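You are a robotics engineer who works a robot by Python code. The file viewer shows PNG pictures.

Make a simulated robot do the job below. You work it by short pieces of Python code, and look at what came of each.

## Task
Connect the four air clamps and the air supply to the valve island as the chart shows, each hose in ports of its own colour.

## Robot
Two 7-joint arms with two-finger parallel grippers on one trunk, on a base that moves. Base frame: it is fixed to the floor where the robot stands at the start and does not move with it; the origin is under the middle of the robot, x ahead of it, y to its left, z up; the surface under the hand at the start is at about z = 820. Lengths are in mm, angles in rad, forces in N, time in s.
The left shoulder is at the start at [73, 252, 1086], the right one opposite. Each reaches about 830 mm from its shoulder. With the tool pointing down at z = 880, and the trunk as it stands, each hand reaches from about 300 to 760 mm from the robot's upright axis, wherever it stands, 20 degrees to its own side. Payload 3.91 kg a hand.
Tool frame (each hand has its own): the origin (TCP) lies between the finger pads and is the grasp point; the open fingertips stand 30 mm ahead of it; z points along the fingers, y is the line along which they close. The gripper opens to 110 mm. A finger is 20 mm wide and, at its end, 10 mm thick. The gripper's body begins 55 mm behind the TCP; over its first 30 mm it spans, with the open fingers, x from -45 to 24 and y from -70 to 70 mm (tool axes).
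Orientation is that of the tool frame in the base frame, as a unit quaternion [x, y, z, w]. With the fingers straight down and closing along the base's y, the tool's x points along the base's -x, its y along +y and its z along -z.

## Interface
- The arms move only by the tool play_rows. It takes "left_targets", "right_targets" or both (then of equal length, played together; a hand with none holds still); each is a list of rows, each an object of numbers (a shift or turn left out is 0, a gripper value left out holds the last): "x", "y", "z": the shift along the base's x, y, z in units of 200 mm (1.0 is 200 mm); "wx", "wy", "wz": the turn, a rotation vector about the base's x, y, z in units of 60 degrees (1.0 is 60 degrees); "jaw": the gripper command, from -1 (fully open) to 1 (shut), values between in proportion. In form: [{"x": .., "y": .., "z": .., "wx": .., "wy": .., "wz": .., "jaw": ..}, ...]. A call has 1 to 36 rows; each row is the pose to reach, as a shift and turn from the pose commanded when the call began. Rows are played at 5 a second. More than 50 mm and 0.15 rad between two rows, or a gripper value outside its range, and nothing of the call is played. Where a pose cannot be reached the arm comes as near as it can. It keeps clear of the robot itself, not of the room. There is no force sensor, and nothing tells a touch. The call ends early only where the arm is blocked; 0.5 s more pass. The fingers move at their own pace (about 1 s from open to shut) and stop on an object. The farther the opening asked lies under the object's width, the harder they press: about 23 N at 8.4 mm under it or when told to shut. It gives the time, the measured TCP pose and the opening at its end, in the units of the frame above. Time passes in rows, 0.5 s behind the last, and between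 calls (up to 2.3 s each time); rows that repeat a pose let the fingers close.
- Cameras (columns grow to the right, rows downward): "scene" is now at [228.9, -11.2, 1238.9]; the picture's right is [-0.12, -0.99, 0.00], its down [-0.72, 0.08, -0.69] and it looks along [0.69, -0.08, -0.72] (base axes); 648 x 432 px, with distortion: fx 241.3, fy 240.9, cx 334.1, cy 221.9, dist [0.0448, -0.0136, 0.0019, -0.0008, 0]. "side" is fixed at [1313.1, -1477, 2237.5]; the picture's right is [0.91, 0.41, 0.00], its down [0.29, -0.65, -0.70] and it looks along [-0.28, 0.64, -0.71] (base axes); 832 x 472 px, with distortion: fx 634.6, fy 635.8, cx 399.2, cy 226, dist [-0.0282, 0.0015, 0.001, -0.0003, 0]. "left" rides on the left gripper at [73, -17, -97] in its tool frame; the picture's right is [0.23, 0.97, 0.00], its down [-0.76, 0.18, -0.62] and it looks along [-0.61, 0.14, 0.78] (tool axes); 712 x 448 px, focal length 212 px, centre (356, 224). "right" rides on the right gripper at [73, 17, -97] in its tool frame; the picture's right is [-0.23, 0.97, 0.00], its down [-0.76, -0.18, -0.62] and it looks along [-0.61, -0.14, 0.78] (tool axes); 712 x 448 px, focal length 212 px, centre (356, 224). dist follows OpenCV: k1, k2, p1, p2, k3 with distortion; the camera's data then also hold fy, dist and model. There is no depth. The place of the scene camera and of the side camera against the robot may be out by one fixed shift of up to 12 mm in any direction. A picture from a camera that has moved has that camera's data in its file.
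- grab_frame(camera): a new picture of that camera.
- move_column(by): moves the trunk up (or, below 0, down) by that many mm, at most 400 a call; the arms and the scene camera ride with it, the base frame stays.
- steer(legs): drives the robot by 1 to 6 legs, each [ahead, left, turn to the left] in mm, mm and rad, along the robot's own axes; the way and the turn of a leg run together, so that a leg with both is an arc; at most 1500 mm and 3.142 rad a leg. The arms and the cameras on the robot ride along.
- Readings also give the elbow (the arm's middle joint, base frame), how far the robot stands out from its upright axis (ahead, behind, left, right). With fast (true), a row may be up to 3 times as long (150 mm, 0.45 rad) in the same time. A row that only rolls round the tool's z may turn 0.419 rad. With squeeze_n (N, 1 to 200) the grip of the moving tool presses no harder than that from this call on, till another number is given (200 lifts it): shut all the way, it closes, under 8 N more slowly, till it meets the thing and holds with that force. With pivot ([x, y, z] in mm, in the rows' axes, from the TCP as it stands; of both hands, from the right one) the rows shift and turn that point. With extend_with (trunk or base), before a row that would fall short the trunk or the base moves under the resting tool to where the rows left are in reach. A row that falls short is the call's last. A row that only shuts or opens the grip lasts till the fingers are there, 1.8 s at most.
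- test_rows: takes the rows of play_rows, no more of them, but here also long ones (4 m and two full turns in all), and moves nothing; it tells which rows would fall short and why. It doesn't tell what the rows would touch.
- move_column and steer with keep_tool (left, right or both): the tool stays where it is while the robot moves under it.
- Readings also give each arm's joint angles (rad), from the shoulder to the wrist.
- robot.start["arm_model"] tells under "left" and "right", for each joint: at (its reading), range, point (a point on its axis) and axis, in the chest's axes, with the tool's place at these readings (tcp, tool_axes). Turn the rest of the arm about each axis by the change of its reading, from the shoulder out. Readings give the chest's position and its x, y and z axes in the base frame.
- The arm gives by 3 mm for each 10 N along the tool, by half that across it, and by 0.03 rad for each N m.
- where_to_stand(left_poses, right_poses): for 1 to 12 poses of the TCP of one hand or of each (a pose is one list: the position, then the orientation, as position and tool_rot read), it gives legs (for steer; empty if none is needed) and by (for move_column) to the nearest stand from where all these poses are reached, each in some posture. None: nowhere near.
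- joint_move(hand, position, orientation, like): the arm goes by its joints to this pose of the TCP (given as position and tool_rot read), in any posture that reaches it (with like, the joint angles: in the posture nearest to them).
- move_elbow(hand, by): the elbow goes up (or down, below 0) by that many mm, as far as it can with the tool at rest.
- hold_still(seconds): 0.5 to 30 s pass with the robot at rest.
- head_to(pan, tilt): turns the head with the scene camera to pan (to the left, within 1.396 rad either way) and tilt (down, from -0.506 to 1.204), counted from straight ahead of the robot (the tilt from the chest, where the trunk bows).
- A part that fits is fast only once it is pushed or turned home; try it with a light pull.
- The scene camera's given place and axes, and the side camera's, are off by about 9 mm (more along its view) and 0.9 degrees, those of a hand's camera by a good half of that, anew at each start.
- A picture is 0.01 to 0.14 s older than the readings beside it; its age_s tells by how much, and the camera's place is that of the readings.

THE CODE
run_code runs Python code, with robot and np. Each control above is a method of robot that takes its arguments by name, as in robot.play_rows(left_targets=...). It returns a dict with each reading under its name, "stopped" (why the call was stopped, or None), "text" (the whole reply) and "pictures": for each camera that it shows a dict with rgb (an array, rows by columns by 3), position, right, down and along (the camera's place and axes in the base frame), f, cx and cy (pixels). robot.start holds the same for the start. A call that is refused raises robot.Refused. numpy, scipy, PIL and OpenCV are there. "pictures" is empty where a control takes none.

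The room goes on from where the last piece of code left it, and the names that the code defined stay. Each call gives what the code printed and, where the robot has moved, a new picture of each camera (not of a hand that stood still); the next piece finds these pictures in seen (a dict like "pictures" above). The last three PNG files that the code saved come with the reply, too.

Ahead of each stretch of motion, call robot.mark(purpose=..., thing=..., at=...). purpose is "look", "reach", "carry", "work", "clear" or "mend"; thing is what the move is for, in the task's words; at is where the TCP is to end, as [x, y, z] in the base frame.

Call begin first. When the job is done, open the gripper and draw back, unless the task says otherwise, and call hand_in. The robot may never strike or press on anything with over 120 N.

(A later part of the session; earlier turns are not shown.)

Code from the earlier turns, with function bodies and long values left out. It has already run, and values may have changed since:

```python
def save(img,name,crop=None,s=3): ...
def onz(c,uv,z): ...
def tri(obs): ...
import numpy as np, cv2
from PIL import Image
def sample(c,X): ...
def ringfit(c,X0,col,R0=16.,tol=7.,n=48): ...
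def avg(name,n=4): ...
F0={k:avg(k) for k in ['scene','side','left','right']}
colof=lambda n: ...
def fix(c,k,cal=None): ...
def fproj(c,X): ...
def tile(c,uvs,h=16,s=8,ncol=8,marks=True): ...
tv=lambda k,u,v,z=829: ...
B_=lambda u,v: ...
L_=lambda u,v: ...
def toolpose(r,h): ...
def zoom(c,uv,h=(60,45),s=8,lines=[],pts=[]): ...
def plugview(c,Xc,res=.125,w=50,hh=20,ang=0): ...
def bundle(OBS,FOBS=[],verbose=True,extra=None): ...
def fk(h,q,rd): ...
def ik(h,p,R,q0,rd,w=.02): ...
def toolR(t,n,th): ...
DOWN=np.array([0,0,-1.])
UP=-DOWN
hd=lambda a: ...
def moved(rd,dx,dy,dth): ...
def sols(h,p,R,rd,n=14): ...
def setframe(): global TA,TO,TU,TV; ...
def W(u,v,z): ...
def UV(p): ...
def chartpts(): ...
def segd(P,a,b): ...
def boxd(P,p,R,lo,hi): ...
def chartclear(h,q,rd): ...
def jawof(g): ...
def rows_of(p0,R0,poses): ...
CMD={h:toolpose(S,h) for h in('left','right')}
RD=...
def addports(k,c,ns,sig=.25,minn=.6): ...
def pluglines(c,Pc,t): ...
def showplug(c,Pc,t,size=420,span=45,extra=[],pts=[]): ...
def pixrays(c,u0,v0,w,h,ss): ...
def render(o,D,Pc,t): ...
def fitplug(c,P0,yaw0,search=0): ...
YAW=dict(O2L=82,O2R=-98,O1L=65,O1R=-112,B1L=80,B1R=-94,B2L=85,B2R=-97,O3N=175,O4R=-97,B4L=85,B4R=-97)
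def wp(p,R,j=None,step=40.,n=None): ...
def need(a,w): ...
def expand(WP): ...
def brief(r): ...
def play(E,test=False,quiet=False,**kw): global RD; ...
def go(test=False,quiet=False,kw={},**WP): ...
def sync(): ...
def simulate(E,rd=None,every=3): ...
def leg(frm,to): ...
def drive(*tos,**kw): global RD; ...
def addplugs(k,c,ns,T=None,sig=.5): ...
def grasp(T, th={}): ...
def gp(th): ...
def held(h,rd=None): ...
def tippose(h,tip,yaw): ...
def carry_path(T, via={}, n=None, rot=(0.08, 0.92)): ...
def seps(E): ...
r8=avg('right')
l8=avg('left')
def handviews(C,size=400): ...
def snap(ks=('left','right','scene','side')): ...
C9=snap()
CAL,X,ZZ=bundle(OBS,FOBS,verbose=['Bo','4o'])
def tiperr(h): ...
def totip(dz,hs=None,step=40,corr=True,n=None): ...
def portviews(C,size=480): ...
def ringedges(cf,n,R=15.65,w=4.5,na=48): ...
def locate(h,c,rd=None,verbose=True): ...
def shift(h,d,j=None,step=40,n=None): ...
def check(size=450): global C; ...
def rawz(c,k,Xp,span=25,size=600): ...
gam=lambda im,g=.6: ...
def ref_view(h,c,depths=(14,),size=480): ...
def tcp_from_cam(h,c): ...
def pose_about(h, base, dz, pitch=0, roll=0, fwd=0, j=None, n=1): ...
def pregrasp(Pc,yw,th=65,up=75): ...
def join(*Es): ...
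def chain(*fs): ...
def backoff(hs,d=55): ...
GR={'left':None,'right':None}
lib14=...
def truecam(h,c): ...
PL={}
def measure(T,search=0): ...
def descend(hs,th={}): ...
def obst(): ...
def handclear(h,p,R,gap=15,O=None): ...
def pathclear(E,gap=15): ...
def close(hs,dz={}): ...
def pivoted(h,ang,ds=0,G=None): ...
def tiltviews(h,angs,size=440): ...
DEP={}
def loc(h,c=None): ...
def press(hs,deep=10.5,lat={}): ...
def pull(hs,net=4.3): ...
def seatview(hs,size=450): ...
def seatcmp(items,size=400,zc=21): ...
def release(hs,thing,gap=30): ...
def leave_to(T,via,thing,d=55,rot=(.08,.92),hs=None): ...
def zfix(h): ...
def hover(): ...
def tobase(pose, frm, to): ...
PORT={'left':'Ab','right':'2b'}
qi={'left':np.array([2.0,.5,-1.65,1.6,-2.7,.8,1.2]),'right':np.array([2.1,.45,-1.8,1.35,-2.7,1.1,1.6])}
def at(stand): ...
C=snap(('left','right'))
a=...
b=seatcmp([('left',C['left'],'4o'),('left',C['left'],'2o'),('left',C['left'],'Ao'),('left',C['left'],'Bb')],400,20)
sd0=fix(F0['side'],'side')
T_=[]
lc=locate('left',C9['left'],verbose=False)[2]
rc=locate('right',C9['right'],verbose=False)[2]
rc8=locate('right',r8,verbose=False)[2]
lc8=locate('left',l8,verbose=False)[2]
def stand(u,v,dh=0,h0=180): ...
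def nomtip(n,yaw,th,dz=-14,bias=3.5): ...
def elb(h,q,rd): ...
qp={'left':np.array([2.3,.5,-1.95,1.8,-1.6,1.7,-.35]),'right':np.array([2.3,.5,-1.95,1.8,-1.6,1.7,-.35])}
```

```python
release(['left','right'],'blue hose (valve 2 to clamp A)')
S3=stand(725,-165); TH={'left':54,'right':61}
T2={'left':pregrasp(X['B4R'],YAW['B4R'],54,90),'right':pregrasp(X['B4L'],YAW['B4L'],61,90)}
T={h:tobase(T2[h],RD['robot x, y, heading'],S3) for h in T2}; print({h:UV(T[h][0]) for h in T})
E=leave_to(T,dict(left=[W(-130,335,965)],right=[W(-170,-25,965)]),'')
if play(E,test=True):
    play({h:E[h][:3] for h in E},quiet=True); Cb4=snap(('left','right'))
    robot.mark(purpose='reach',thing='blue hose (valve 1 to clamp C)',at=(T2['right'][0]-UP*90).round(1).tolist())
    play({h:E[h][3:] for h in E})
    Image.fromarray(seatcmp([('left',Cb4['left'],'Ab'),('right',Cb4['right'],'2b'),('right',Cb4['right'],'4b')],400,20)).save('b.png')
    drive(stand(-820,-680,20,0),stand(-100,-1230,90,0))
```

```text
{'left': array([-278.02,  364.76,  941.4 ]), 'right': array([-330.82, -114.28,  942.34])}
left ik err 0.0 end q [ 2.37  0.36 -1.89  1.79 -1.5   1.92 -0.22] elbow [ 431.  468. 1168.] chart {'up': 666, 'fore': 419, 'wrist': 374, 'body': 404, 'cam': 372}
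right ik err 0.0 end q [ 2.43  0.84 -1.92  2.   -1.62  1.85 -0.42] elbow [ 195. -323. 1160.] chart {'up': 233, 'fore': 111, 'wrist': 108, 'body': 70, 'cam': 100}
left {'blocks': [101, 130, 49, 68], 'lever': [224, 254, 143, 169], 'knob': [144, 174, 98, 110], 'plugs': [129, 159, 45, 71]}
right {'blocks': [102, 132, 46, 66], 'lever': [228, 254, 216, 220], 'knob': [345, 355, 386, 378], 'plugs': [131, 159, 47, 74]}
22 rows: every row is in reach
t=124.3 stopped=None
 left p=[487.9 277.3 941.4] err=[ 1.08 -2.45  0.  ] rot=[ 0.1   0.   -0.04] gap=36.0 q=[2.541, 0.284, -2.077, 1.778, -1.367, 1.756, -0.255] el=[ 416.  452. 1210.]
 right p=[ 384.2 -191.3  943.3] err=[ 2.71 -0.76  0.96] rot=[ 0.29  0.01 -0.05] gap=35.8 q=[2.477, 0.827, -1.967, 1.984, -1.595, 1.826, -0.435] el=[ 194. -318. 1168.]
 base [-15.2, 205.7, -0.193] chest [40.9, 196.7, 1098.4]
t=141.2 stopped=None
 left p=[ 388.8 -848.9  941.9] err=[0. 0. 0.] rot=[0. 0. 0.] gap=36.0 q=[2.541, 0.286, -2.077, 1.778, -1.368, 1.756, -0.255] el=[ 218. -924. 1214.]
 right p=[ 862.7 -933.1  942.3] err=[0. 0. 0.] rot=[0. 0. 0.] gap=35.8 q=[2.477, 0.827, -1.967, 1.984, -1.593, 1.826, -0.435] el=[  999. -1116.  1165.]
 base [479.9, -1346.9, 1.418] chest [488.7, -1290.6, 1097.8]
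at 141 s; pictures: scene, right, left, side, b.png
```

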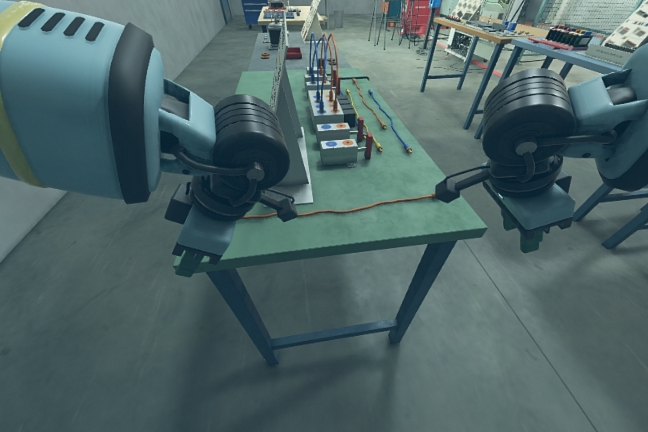

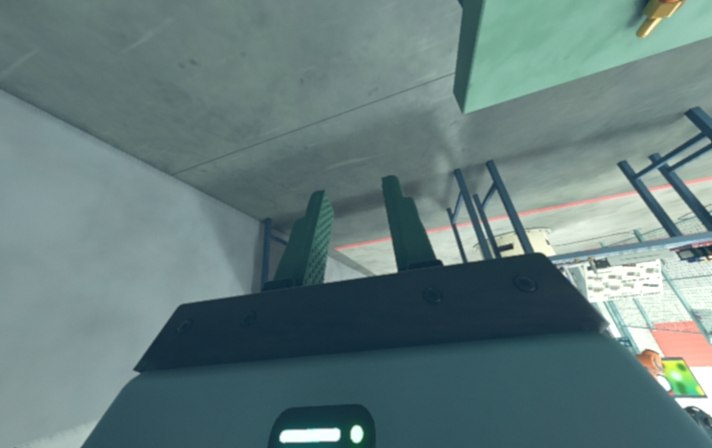

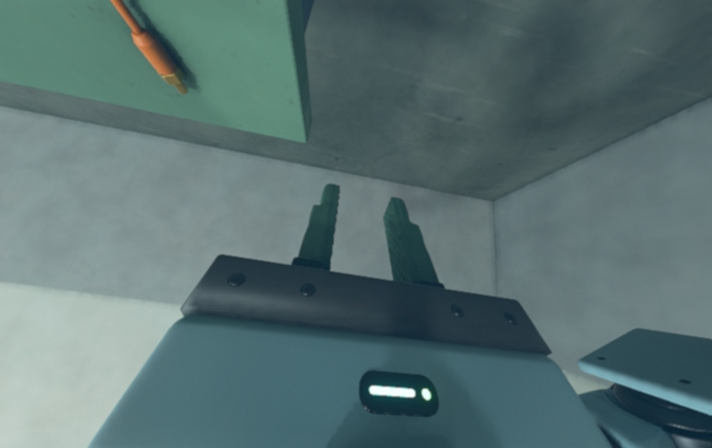

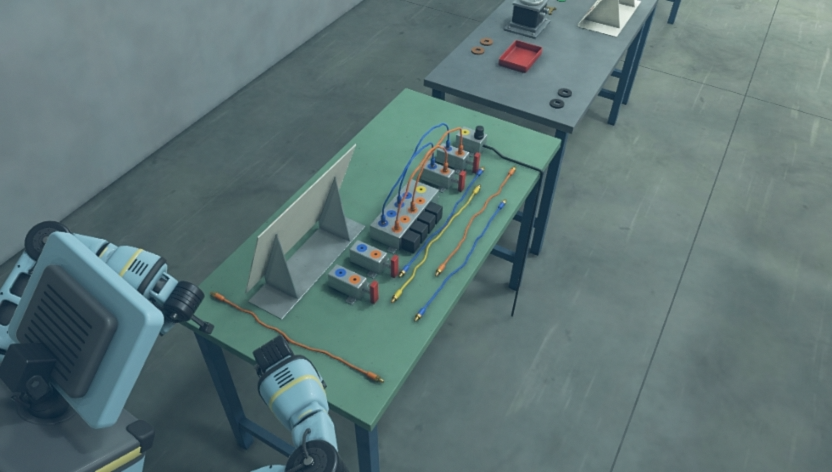

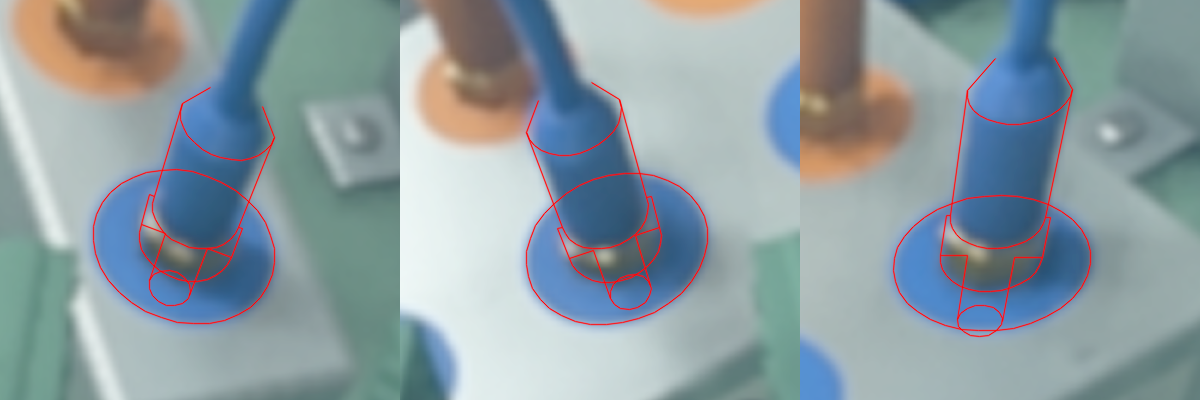

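```python
sE=avg('scene'); cf=fix(sE,'scene')
for uv in[(577,220),(607,246),(467,128),(423,90),(395,342),(272,363)]: print(uv,UV(onz(cf,uv,0)))
s0=fix(F0['scene'],'scene')
for uv in[(346,135),(370,135),(200,135)]: print('start view',uv,UV(onz(s0,uv,0)))
rc=fix(avg('right'),'right')
for uv in[(457,170),(490,162),(621,163),(268,220),(692,110)]: print('right cam',uv,UV(onz(rc,uv,0)))
r=ringfit(cf,X['Db'],'b',15.6,7); print(r['X']-X['Db'] if r else None)
r=ringfit(cf,X['Do'],'o',15.6,7); print(r['X']-X['Do'] if r else None)
save(sE['rgb'],'a.png',(220,0,648,300),3)
```

```text
(577, 220) [1756.94  -86.24    0.  ]
(607, 246) [1747.94 -315.05    0.  ]
(467, 128) [1773.43 1358.94    0.  ]
(423, 90) [1793.66 2609.26    0.  ]
(395, 342) [ 257.74 -672.82    0.  ]
(272, 363) [-308.62 -671.56    0.  ]
start view (346, 135) [1982.85  -82.83    0.  ]
start view (370, 135) [1982.16 -339.97    0.  ]
start view (200, 135) [1960.35 1454.9     0.  ]
right cam (457, 170) [1748.11 -302.9     0.  ]
right cam (490, 162) [1754.4   -56.74    0.  ]
right cam (621, 163) [2324.47 1148.32    0.  ]
right cam (268, 220) [ 1780.67 -2136.19     0.  ]
right cam (692, 110) [1748.63 1143.72    0.  ]
None
None
at 141 s; pictures: a.png
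```

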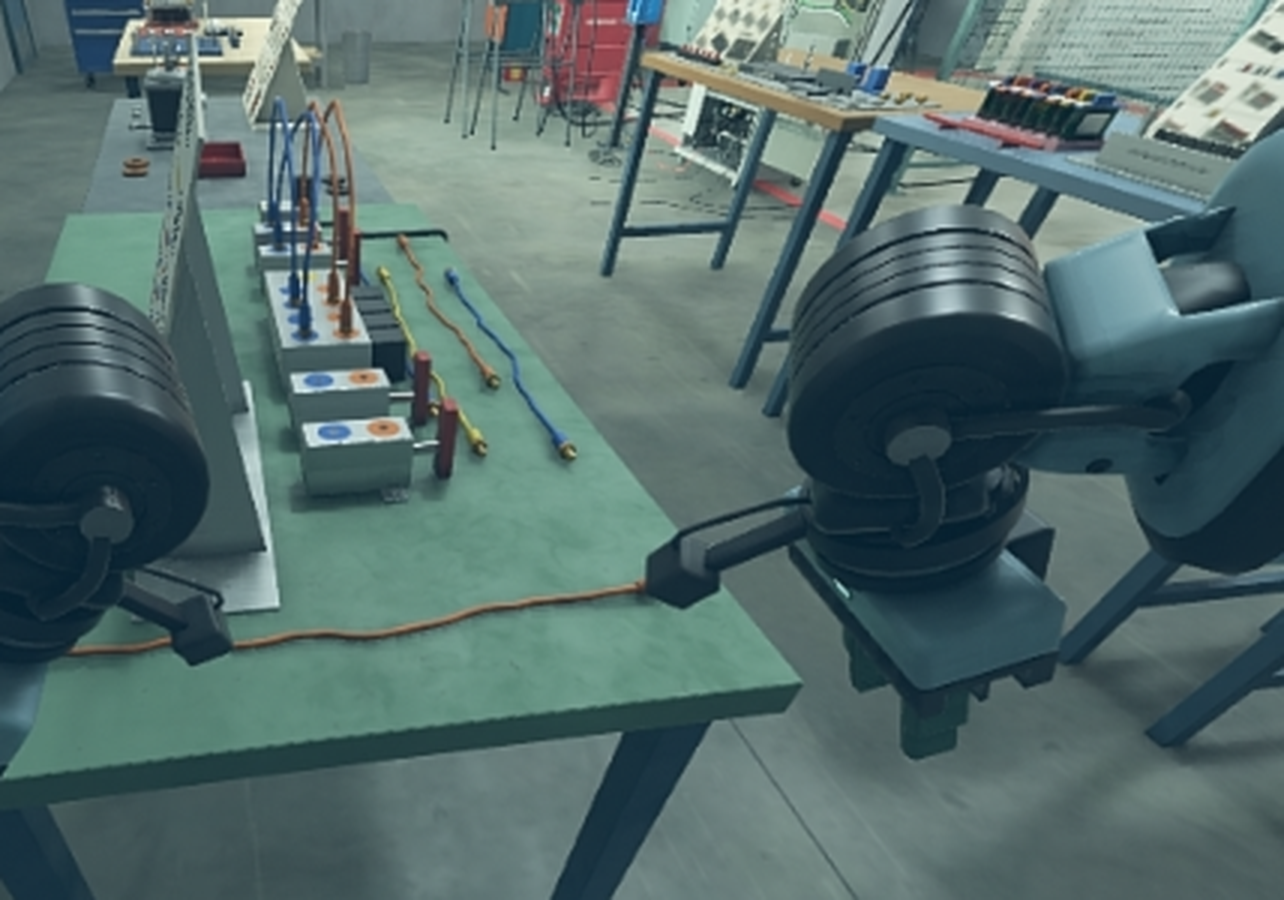

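```python
drive(stand(740,-800,-30),S3)
Image.fromarray(measure({'left':(X['B4R'],YAW['B4R']),'right':(X['B4L'],YAW['B4L'])},8)).save('a.png')
```

```text
t=155.7 stopped=None
 left p=[ 894.9 -481.9  941.8] err=[0. 0. 0.] rot=[0. 0. 0.] gap=36.0 q=[2.539, 0.286, -2.077, 1.778, -1.368, 1.756, -0.255] el=[ 983. -645. 1212.]
 right p=[951.6  -3.8 941.2] err=[0. 0. 0.] rot=[0. 0. 0.] gap=35.8 q=[2.477, 0.827, -1.967, 1.984, -1.593, 1.826, -0.435] el=[1127.  143. 1167.]
 base [1383.6, -360.4, 3.041] chest [1330.7, -356.7, 1096.9]
left plug [ 929.84 -486.34  828.  ] off [ 0.18 -2.1 ] yaw -97.1 true-cmd [ 0.27 -0.35  0.5 ]
right plug [998.32  15.02 828.  ] off [-0.6   0.34] yaw 81.2 true-cmd [0.21 0.53 0.79]
at 156 s; pictures: scene, right, left, side, a.png
```

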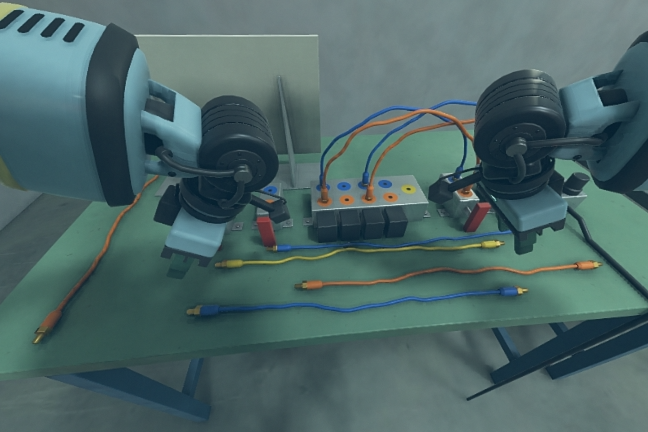

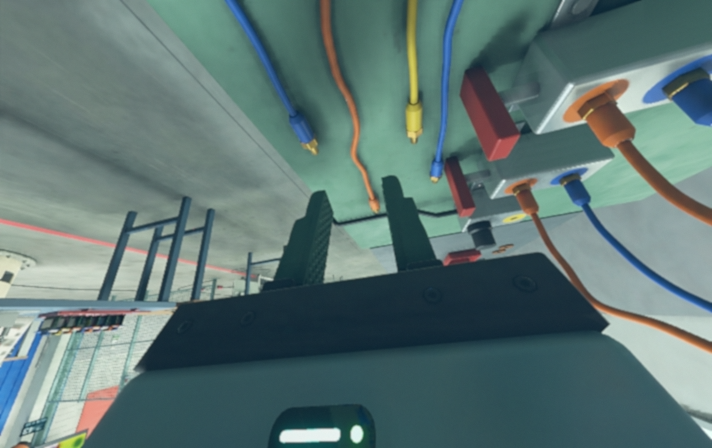

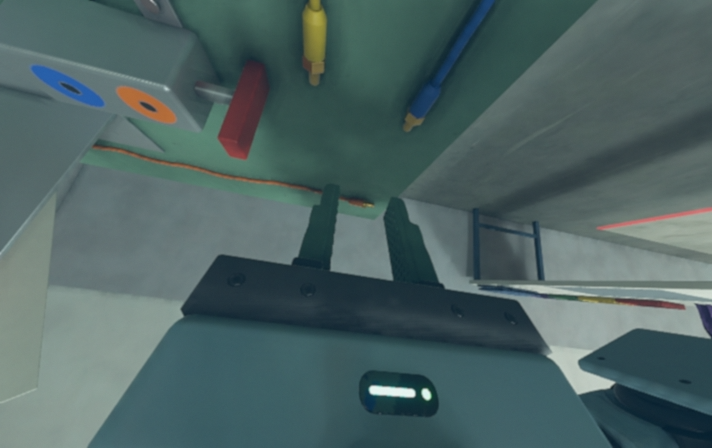

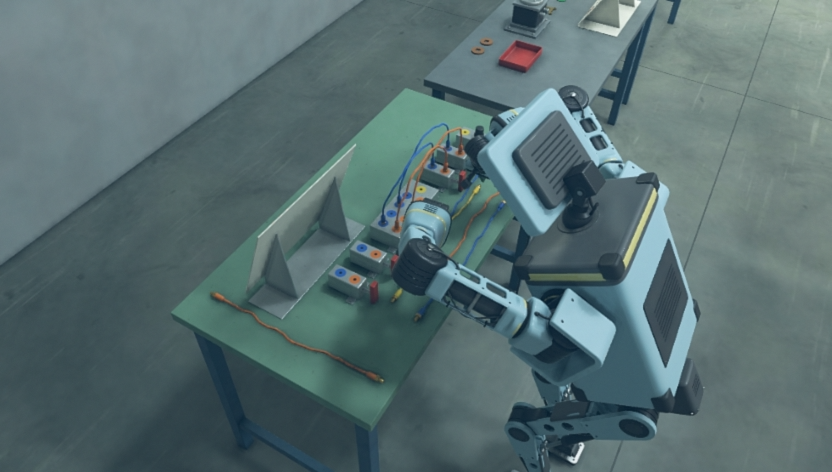

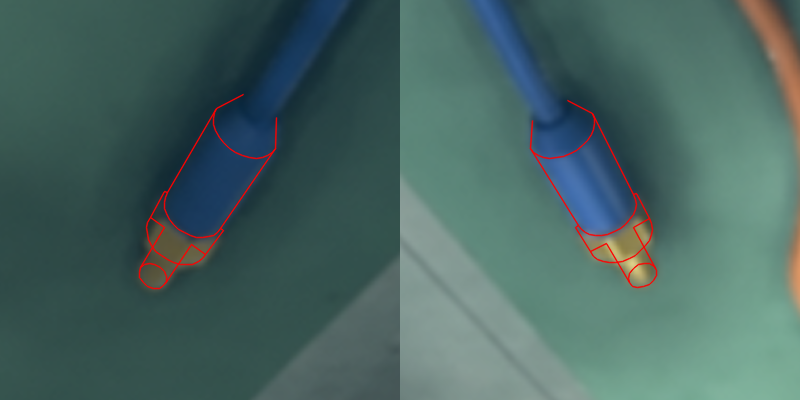

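```python
print(UV([*RD['robot x, y, heading'][:2],0]))
rc=PL['right']['cam']; lc=PL['left']['cam']; sF=fix(avg('scene'),'scene')
def topuv(c,u0,u1,v0,v1,z,res=.5):
    us=np.arange(u0,u1,res); vs=np.arange(v0,v1,res)
    G=TO+us[:,None,None]*TU+vs[None,:,None]*TV+z*UP
    uv=fproj(c,G.reshape(-1,3)).reshape(G.shape[:2]+(2,)).astype(np.float32)
    im=cv2.remap(c['rgb'],uv[...,0],uv[...,1],cv2.INTER_CUBIC)
    for u in range(int(np.ceil(u0/20))*20,int(u1),20): cv2.line(im,(0,int((u-u0)/res)),(10,int((u-u0)/res)),(255,255,255)); cv2.putText(im,str(u),(12,int((u-u0)/res)+4),0,.4,(255,255,255))
    for v in range(int(np.ceil(v0/20))*20,int(v1),20): cv2.line(im,(int((v-v0)/res),0),(int((v-v0)/res),10),(255,255,255)); (v%40==0) and cv2.putText(im,str(v),(int((v-v0)/res)-12,24),0,.4,(255,255,255))
    return im
Image.fromarray(np.vstack([topuv(sF,60,310,-420,380,825,.5),np.hstack([topuv(lc,60,310,-500,-240,825,.5),topuv(rc,60,310,60,600,825,.5)])])).save('a.png')
for nm,obs in{'leverD top':[(lc,(235,147)),(rc8,(495,69))],'leverB top':[(rc,(503,145)),(lc8,(362,76))]}.items():
    Xp,r=tri(obs); print(nm,UV(Xp),r)
for h,n,yl,th in[('left','Cb',-15,54),('left','Cb',-25,54),('right','1b',0,61),('right','1b',12,61),('right','1b',0,58),('right','3b',0,61),('right','3b',0,63),('left','Db',-55,62)]:
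    p,R=nomtip(n,yl,th); q,e=ik(h,p,R,qi[h],RD); print('  ',n,yl,th,round(e,2),q,elb(h,q,RD),{k:min(v) for k,v in handclear(h,p,R,26).items()})
```

```text
[ 683.91 -172.55    0.  ]
leverD top [ 113.07 -370.76  890.23] [2.8, 2.8]
leverB top [110.95 165.91 891.6 ] [0.3, 0.3]
   Cb -15 54 0.0 [ 2.02  0.54 -1.65  1.71 -2.54  0.97  1.24] 1058 {'blocks': 8, 'lever': 8, 'knob': 587, 'plugs': 73}
   Cb -25 54 0.0 [ 2.06  0.59 -1.7   1.69 -2.42  0.76  1.05] 1068 {'blocks': 8, 'lever': 8, 'knob': 599, 'plugs': 87}
   1b 0 61 0.0 [ 2.11  0.69 -1.84  1.84 -2.77  1.11  1.62] 1079 {'blocks': 9, 'lever': 87, 'knob': 306, 'plugs': 10}
   1b 12 61 0.0 [ 2.12  0.78 -1.86  1.85 -2.76  0.84  1.48] 1083 {'blocks': 9, 'lever': 65, 'knob': 283, 'plugs': 18}
   1b 0 58 0.0 [ 2.13  0.69 -1.83  1.83 -2.68  1.1   1.57] 1085 {'blocks': 9, 'lever': 87, 'knob': 306, 'plugs': 10}
   3b 0 61 0.0 [ 2.09  0.43 -1.81  1.73 -2.74  1.24  1.67] 1074 {'blocks': 9, 'lever': 87, 'knob': 402, 'plugs': 10}
   3b 0 63 0.0 [ 2.08  0.43 -1.82  1.74 -2.79  1.25  1.69] 1071 {'blocks': 9, 'lever': 87, 'knob': 402, 'plugs': 10}
   Db -55 62 0.0 [ 1.69  0.83 -1.18  1.42 -1.2   0.67 -0.77] 997 {'blocks': 9, 'lever': 23, 'knob': 731, 'plugs': 204}
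at 156 s; pictures: a.png
```

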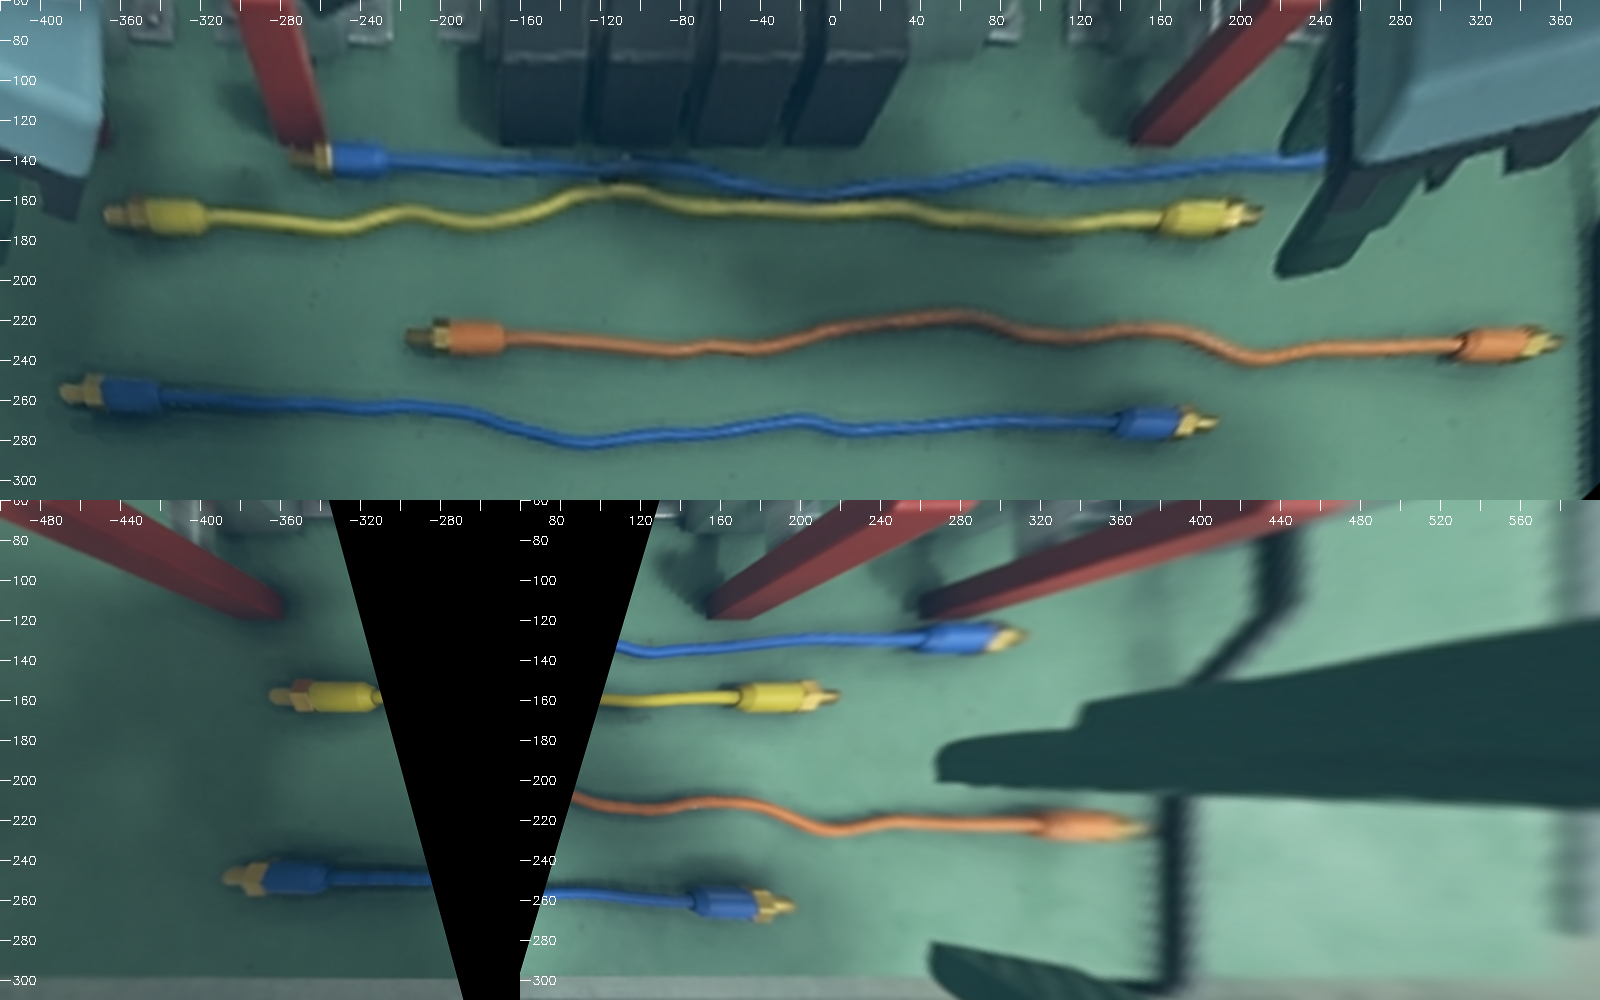

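```python
BIAS={'left':3.,'right':3.5}
def descend2(hs,th,gap=None):
    # first square up above the plugs, then straight down
    WP={}
    for h in hs:
        Pc,yw,e=PL[h]['P'],PL[h]['yaw'],PL[h]['e']; a=th.get(h,65); R=toolR(hd(yw),DOWN,a)
        pg=np.array([Pc[0],Pc[1],827.6])-hd(yw)*BIAS[h]-R@gp(a)-e*[1,1,.7]
        WP[h]=[wp(pg+UP*30,R,None if gap is None else jawof(gap),25),wp(pg+UP*6,R,None,12.1),wp(pg,R)]
    return WP
src=lib14[lib14.index('def descend'):]
src=src.replace("def descend(hs,th={}):","def descend(hs,th={},gap=None):").replace("WP[h]=[wp(pg+UP*24,R,None,27),wp(pg+UP*5,R,None,19.1),wp(pg,R)]","WP[h]=[wp(pg+UP*30,R,None if gap is None else jawof(gap),26),wp(pg+UP*5,R,None,13),wp(pg,R)]")
exec(src)
PL['left']['yaw']=-96.9; PL['right']['yaw']=81.
b=descend(['left','right'],TH,32); Image.fromarray(b).save('a.png')
dz={h:zfix(h) for h in('left','right')}; print(dz)
close(['left','right'],dz)
```

```text
t=157.3 stopped=None
 left p=[ 931.6 -468.6  850.1] err=[ 0.27  2.75 -0.55] rot=[-0.15  0.06  0.23] gap=32.0 q=[2.375, 0.22, -2.142, 1.85, -1.477, 1.648, -0.07] el=[ 964. -623. 1162.]
 right p=[996.9   5.1 853.8] err=[0.9  3.97 2.42] rot=[-0.16  0.02  0.2 ] gap=31.8 q=[2.323, 0.892, -2.059, 2.129, -1.765, 1.714, -0.283] el=[1133.  158. 1125.]
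 base [1383.6, -360.2, 3.041] chest [1331.9, -355.1, 1098.1]
left in hand by pose [ 0.02  0.35 28.3 ] by sight [ 1.3   0.33 30.05] t [-0.81 -0.    0.59] corner z 820.7 yaw2 -98.7
right in hand by pose [ 2.08 -0.15 28.56] by sight [ 2.67 -0.06 29.62] t [-0.88 -0.    0.48] corner z 822.9 yaw2 81.3
{'left': -0.743545806990995, 'right': -2.4069472379041352}
left gap 12.9 [ 0.22  0.   28.58]
right gap 13.1 [ 1.21  0.   26.98]
at 158 s; pictures: scene, right, left, side, a.png
```

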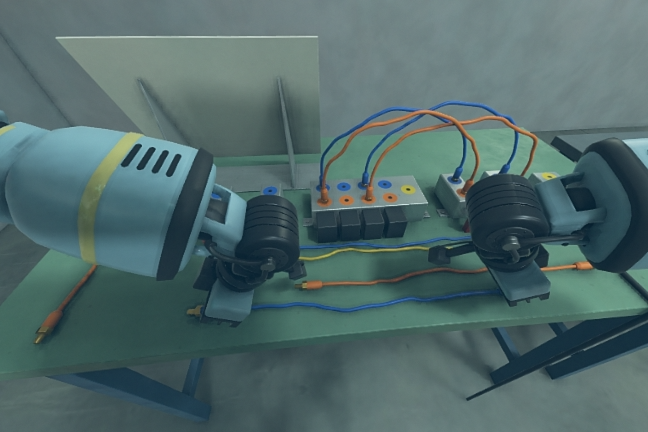

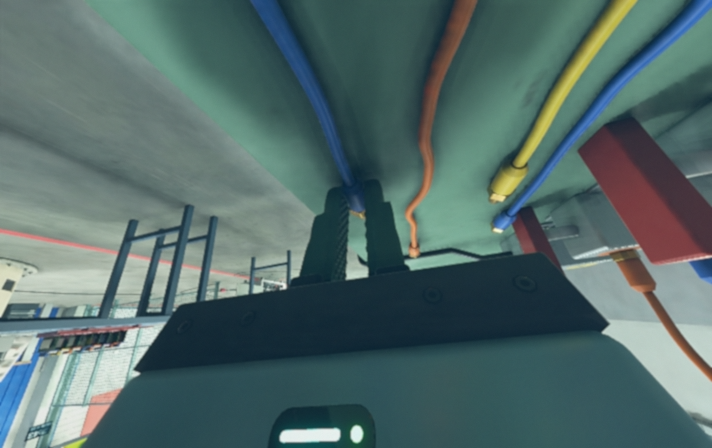

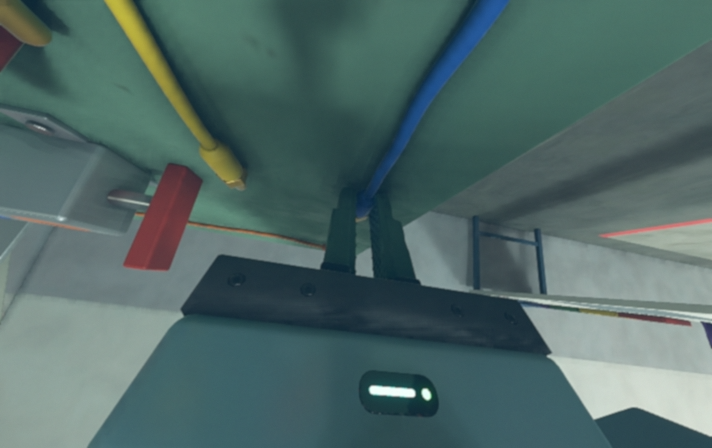

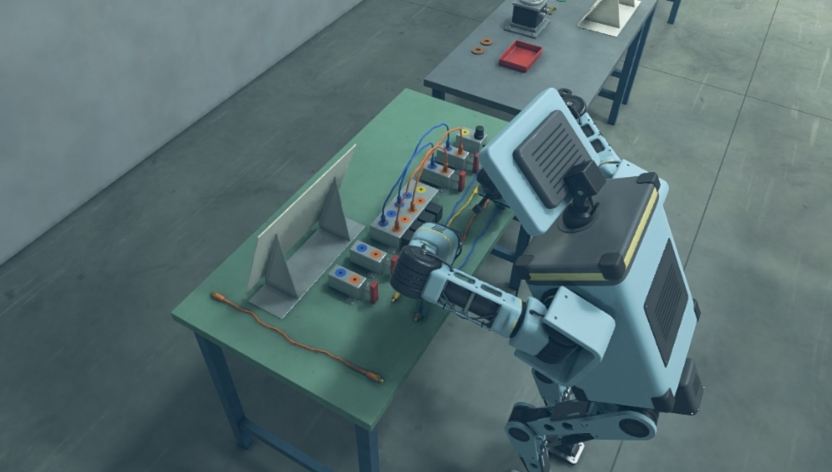

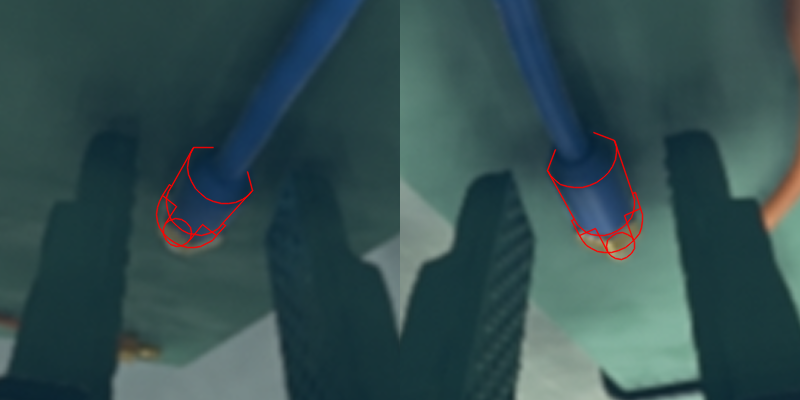

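```python
GR['left']=(np.array([-.15,0,28.05]),GR['left'][1])
PORT={'left':'Cb','right':'1b'}; YW={'left':TA+180-18,'right':TA+180+8}
def tipat(h,u,v,dz): return tippose(h,W(u,v,875+dz),YW[h])
def inpath(G,via,rot=(.1,.95)):
    # G: hand -> list of (u,v,dz) of the tip: first the gate, then the way in
    def way():
        n=len(next(iter(G.values())))
        WP={h:[wp(*tipat(h,*g),None,28) for g in G[h][1:-1]]+[wp(*tippose(h,X[PORT[h]]+UP*G[h][-1],YW[h]),None,20)] for h in G}
        return expand(WP)
    return chain(lambda:carry_path({h:tipat(h,*G[h][0]) for h in G},via,rot=rot),way)
E=inpath({'left':[(140,-285,42),(45,-268,30),12],'right':[(140,15,22),(45,5,13),12]},dict(left=[W(248,-335,900),W(215,-305,955)],right=[W(258,145,900),W(215,65,950)]))
seps(E); simulate(E,every=2); pathclear(E)
Et=chain(lambda:E,lambda:expand({h:[shift(h,[0,0,-35],n=2)] for h in PORT})); ok=play(Et,test=True)
def tipclear(E):
    O=obst()
    for h in E:
        g,t=GR[h]; print(h,'plug to',{k:round(min(segd(P_,p+R@(g-11*t),p+R@(g+31*t))-5 for p,R,j in E[h])) for k,P_ in O.items()})
tipclear(E)
```

```text
plug sep [505. 504. 493. 464. 416. 368. 335. 315. 301. 287. 274. 266.] min wrist 273 min cam 251
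left ik err 0.0 end q [ 2.2   0.54 -1.82  1.71 -2.41  0.85  1.26] elbow [ 979. -722. 1110.] chart {'up': 327, 'fore': 221, 'wrist': 178, 'body': 160, 'cam': 133}
right ik err 0.0 end q [ 2.07  0.77 -1.72  1.86 -2.71  0.97  1.41] elbow [1101.  132. 1074.] chart {'up': 548, 'fore': 323, 'wrist': 242, 'body': 216, 'cam': 221}
left {'blocks': [58, 76, 36, 51], 'lever': [36, 50, 38, 50], 'knob': [593, 607, 622, 620], 'plugs': [89, 117, 93, 97]}
right {'blocks': [46, 59, 34, 46], 'lever': [74, 81, 119, 117], 'knob': [235, 252, 263, 265], 'plugs': [40, 70, 24, 22]}
26 rows: every row is in reach
left plug to {'blocks': 10, 'lever': 14, 'knob': 635, 'plugs': 107}
right plug to {'blocks': 9, 'lever': 128, 'knob': 259, 'plugs': 37}
at 158 s; pictures: scene, side
```

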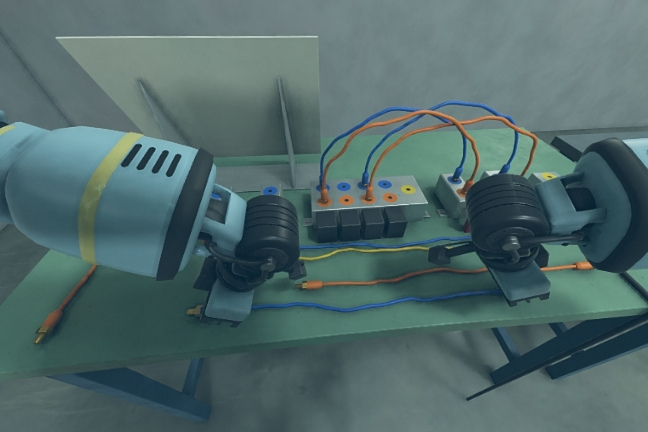

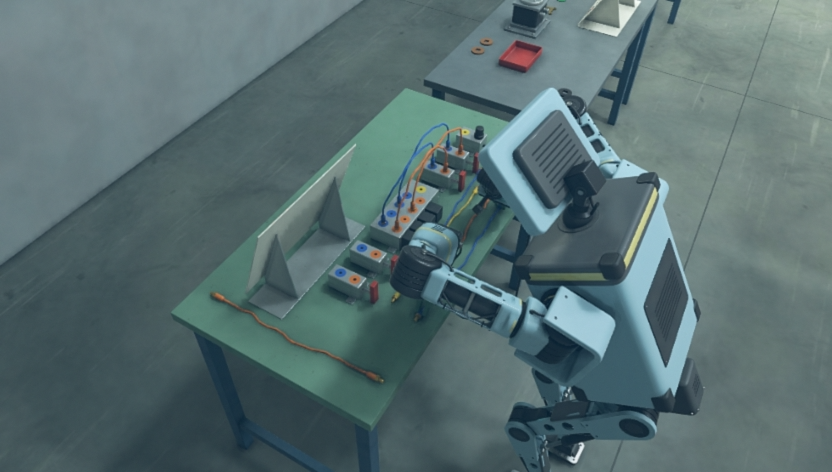

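```python
E=inpath({'left':[(140,-285,42),(45,-268,30),12],'right':[(140,15,22),(45,5,13),12]},dict(left=[W(248,-328,900),W(215,-302,955)],right=[W(258,135,900),W(215,60,950)]))
robot.mark(purpose='carry',thing='blue hose (valve 1 to clamp C)',at=E['right'][-1][0].round(1).tolist())
play(E)
def check(size=450):
    global C
    C=snap(('left','right','side','scene')); rows=[]; Lc={h:locate(h,C[h],verbose=False) for h in('left','right')}
    for h in PORT:
        p,R,cf=Lc[h]; Pc=p+R@GR[h][0]; t=R@GR[h][1]
        print(h,'true-cmd',p-CMD[h][0],' tip',Pc+33*t-X[PORT[h]],'gap',RD[h+'_finger_gap'])
        ex=[[X[PORT[h]]+r*hd(a) for a in range(0,361,10)] for r in(4,15.6)]; o='left' if h=='right' else 'right'
        rows.append(np.hstack([showplug(k,Pc,t,size,35,ex) for k in(cf,Lc[o][2],fix(C['side'],'side'))]))
    Image.fromarray(gam(np.vstack(rows),.7)).save('a.png')
check()
```

```text
t=163.2 stopped=None
 left p=[ 713.6 -380.5  938.3] err=[-0.94  2.98  1.7 ] rot=[-0.08  0.05 -0.11] gap=12.9 q=[2.264, 0.518, -1.894, 1.705, -2.403, 0.817, 1.314] el=[ 978. -720. 1125.]
 right p=[ 747.8 -109.7  933.1] err=[0.71 3.06 1.19] rot=[0.02 0.1  0.18] gap=13.1 q=[2.112, 0.78, -1.772, 1.871, -2.707, 0.956, 1.44] el=[1100.  133. 1084.]
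 base [1383.6, -360.2, 3.041] chest [1331.6, -354.6, 1097.1]
left true-cmd [0.23 3.54 1.13]  tip [ 0.2   3.47 13.13] gap 12.9
right true-cmd [2.44 3.44 0.52]  tip [ 2.61  3.45 12.43] gap 13.1
at 164 s; pictures: scene, right, left, side, a.png
```

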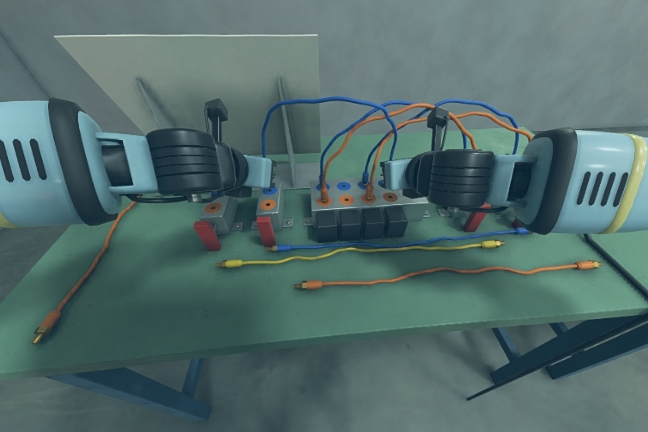

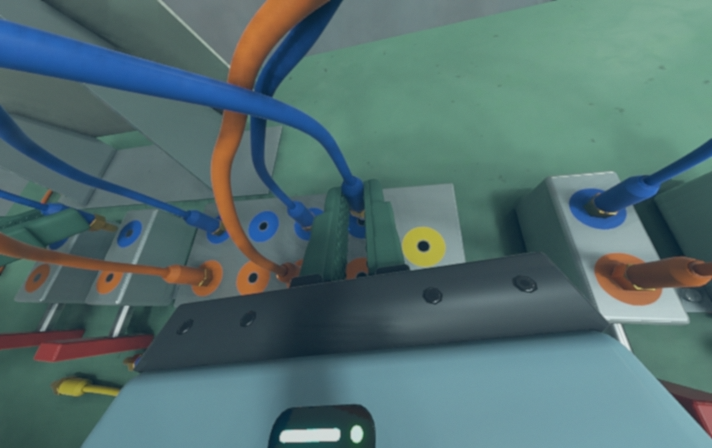

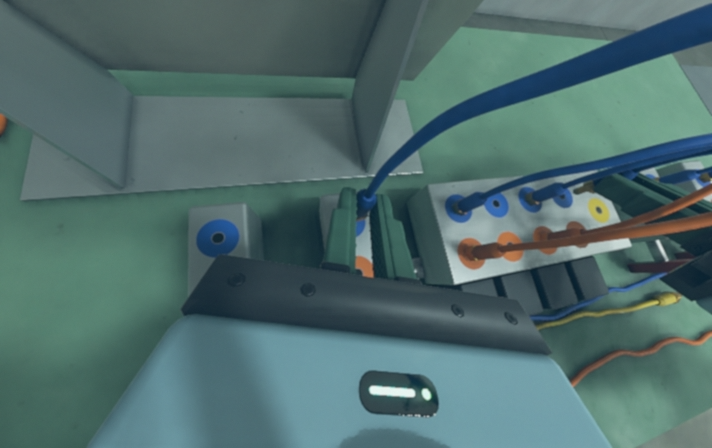

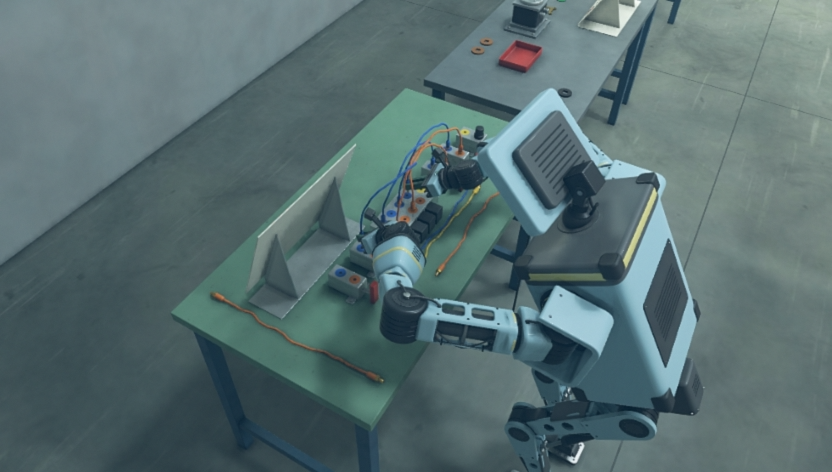

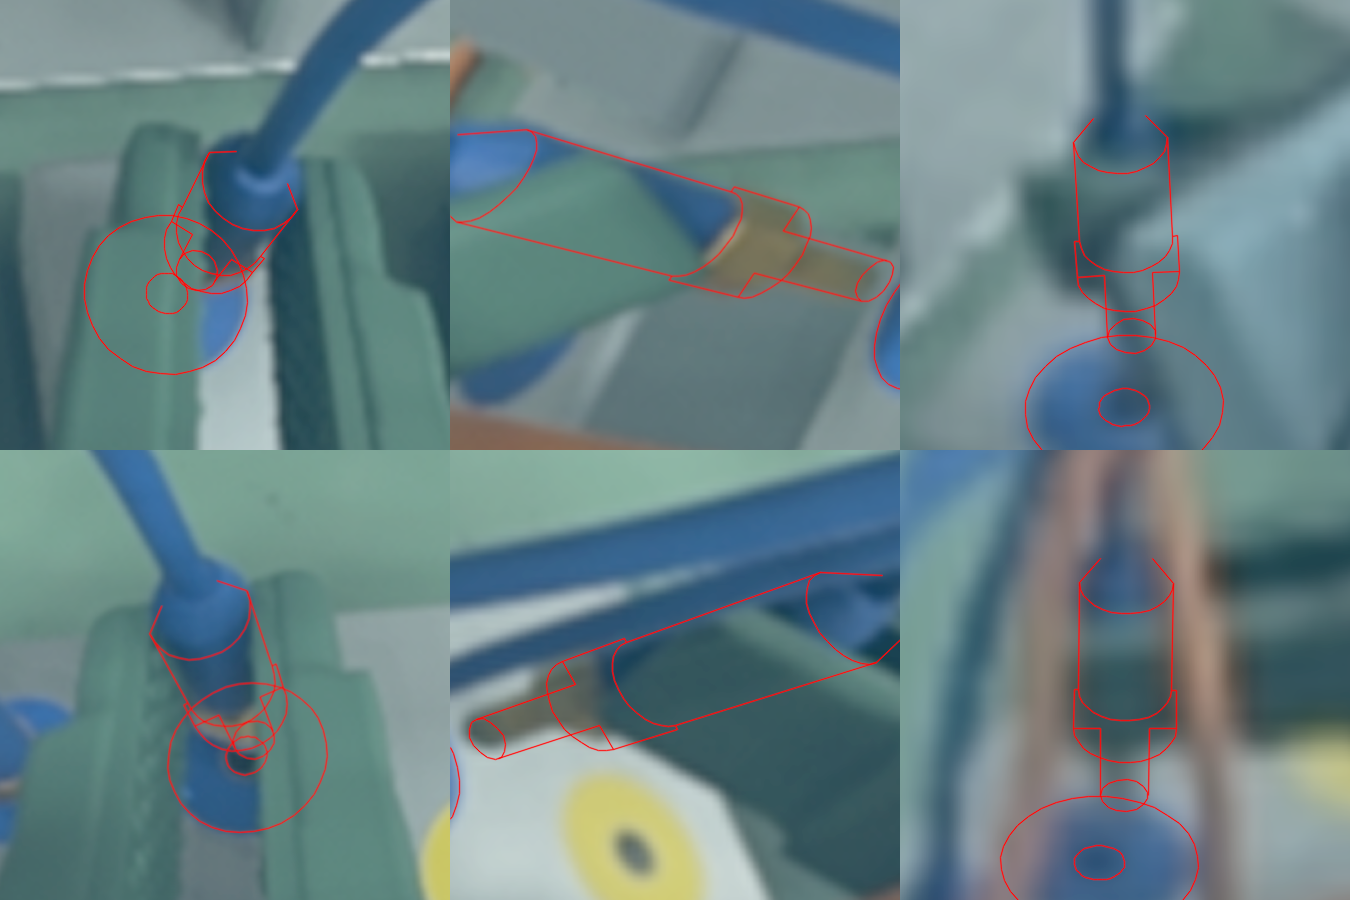

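```python
NB={'left':0.,'right':-.8}
def plugin(thing):
    robot.mark(purpose='work',thing=thing,at=(CMD['right'][0]-UP*25).round(1).tolist())
    press(['left','right'])
    a=seatview(['left','right']); ok=None
    if all(DEP[h]['press']<-11.5 for h in PORT):
        ok=pull(['left','right']); print(ok); a=np.vstack([a,seatview(['left','right'])])
    Image.fromarray(a).save('a.png'); return ok
plugin('blue hose into valve 1 and clamp C')
```

```text
left pressed: tip [  0.05   0.53 -14.58] lag 7.4 gap 12.9 q5 -2.498
right pressed: tip [  0.88   0.19 -12.05] lag 9.9 gap 13.1 q5 -2.782
left pulled: tip [  0.2    0.43 -14.58] rise 0.01 lag -4.3 gap 12.9
right pulled: tip [  1.25   0.22 -12.06] rise -0.01 lag -4.1 gap 13.1
True
at 167 s; pictures: scene, right, left, side, a.png
```

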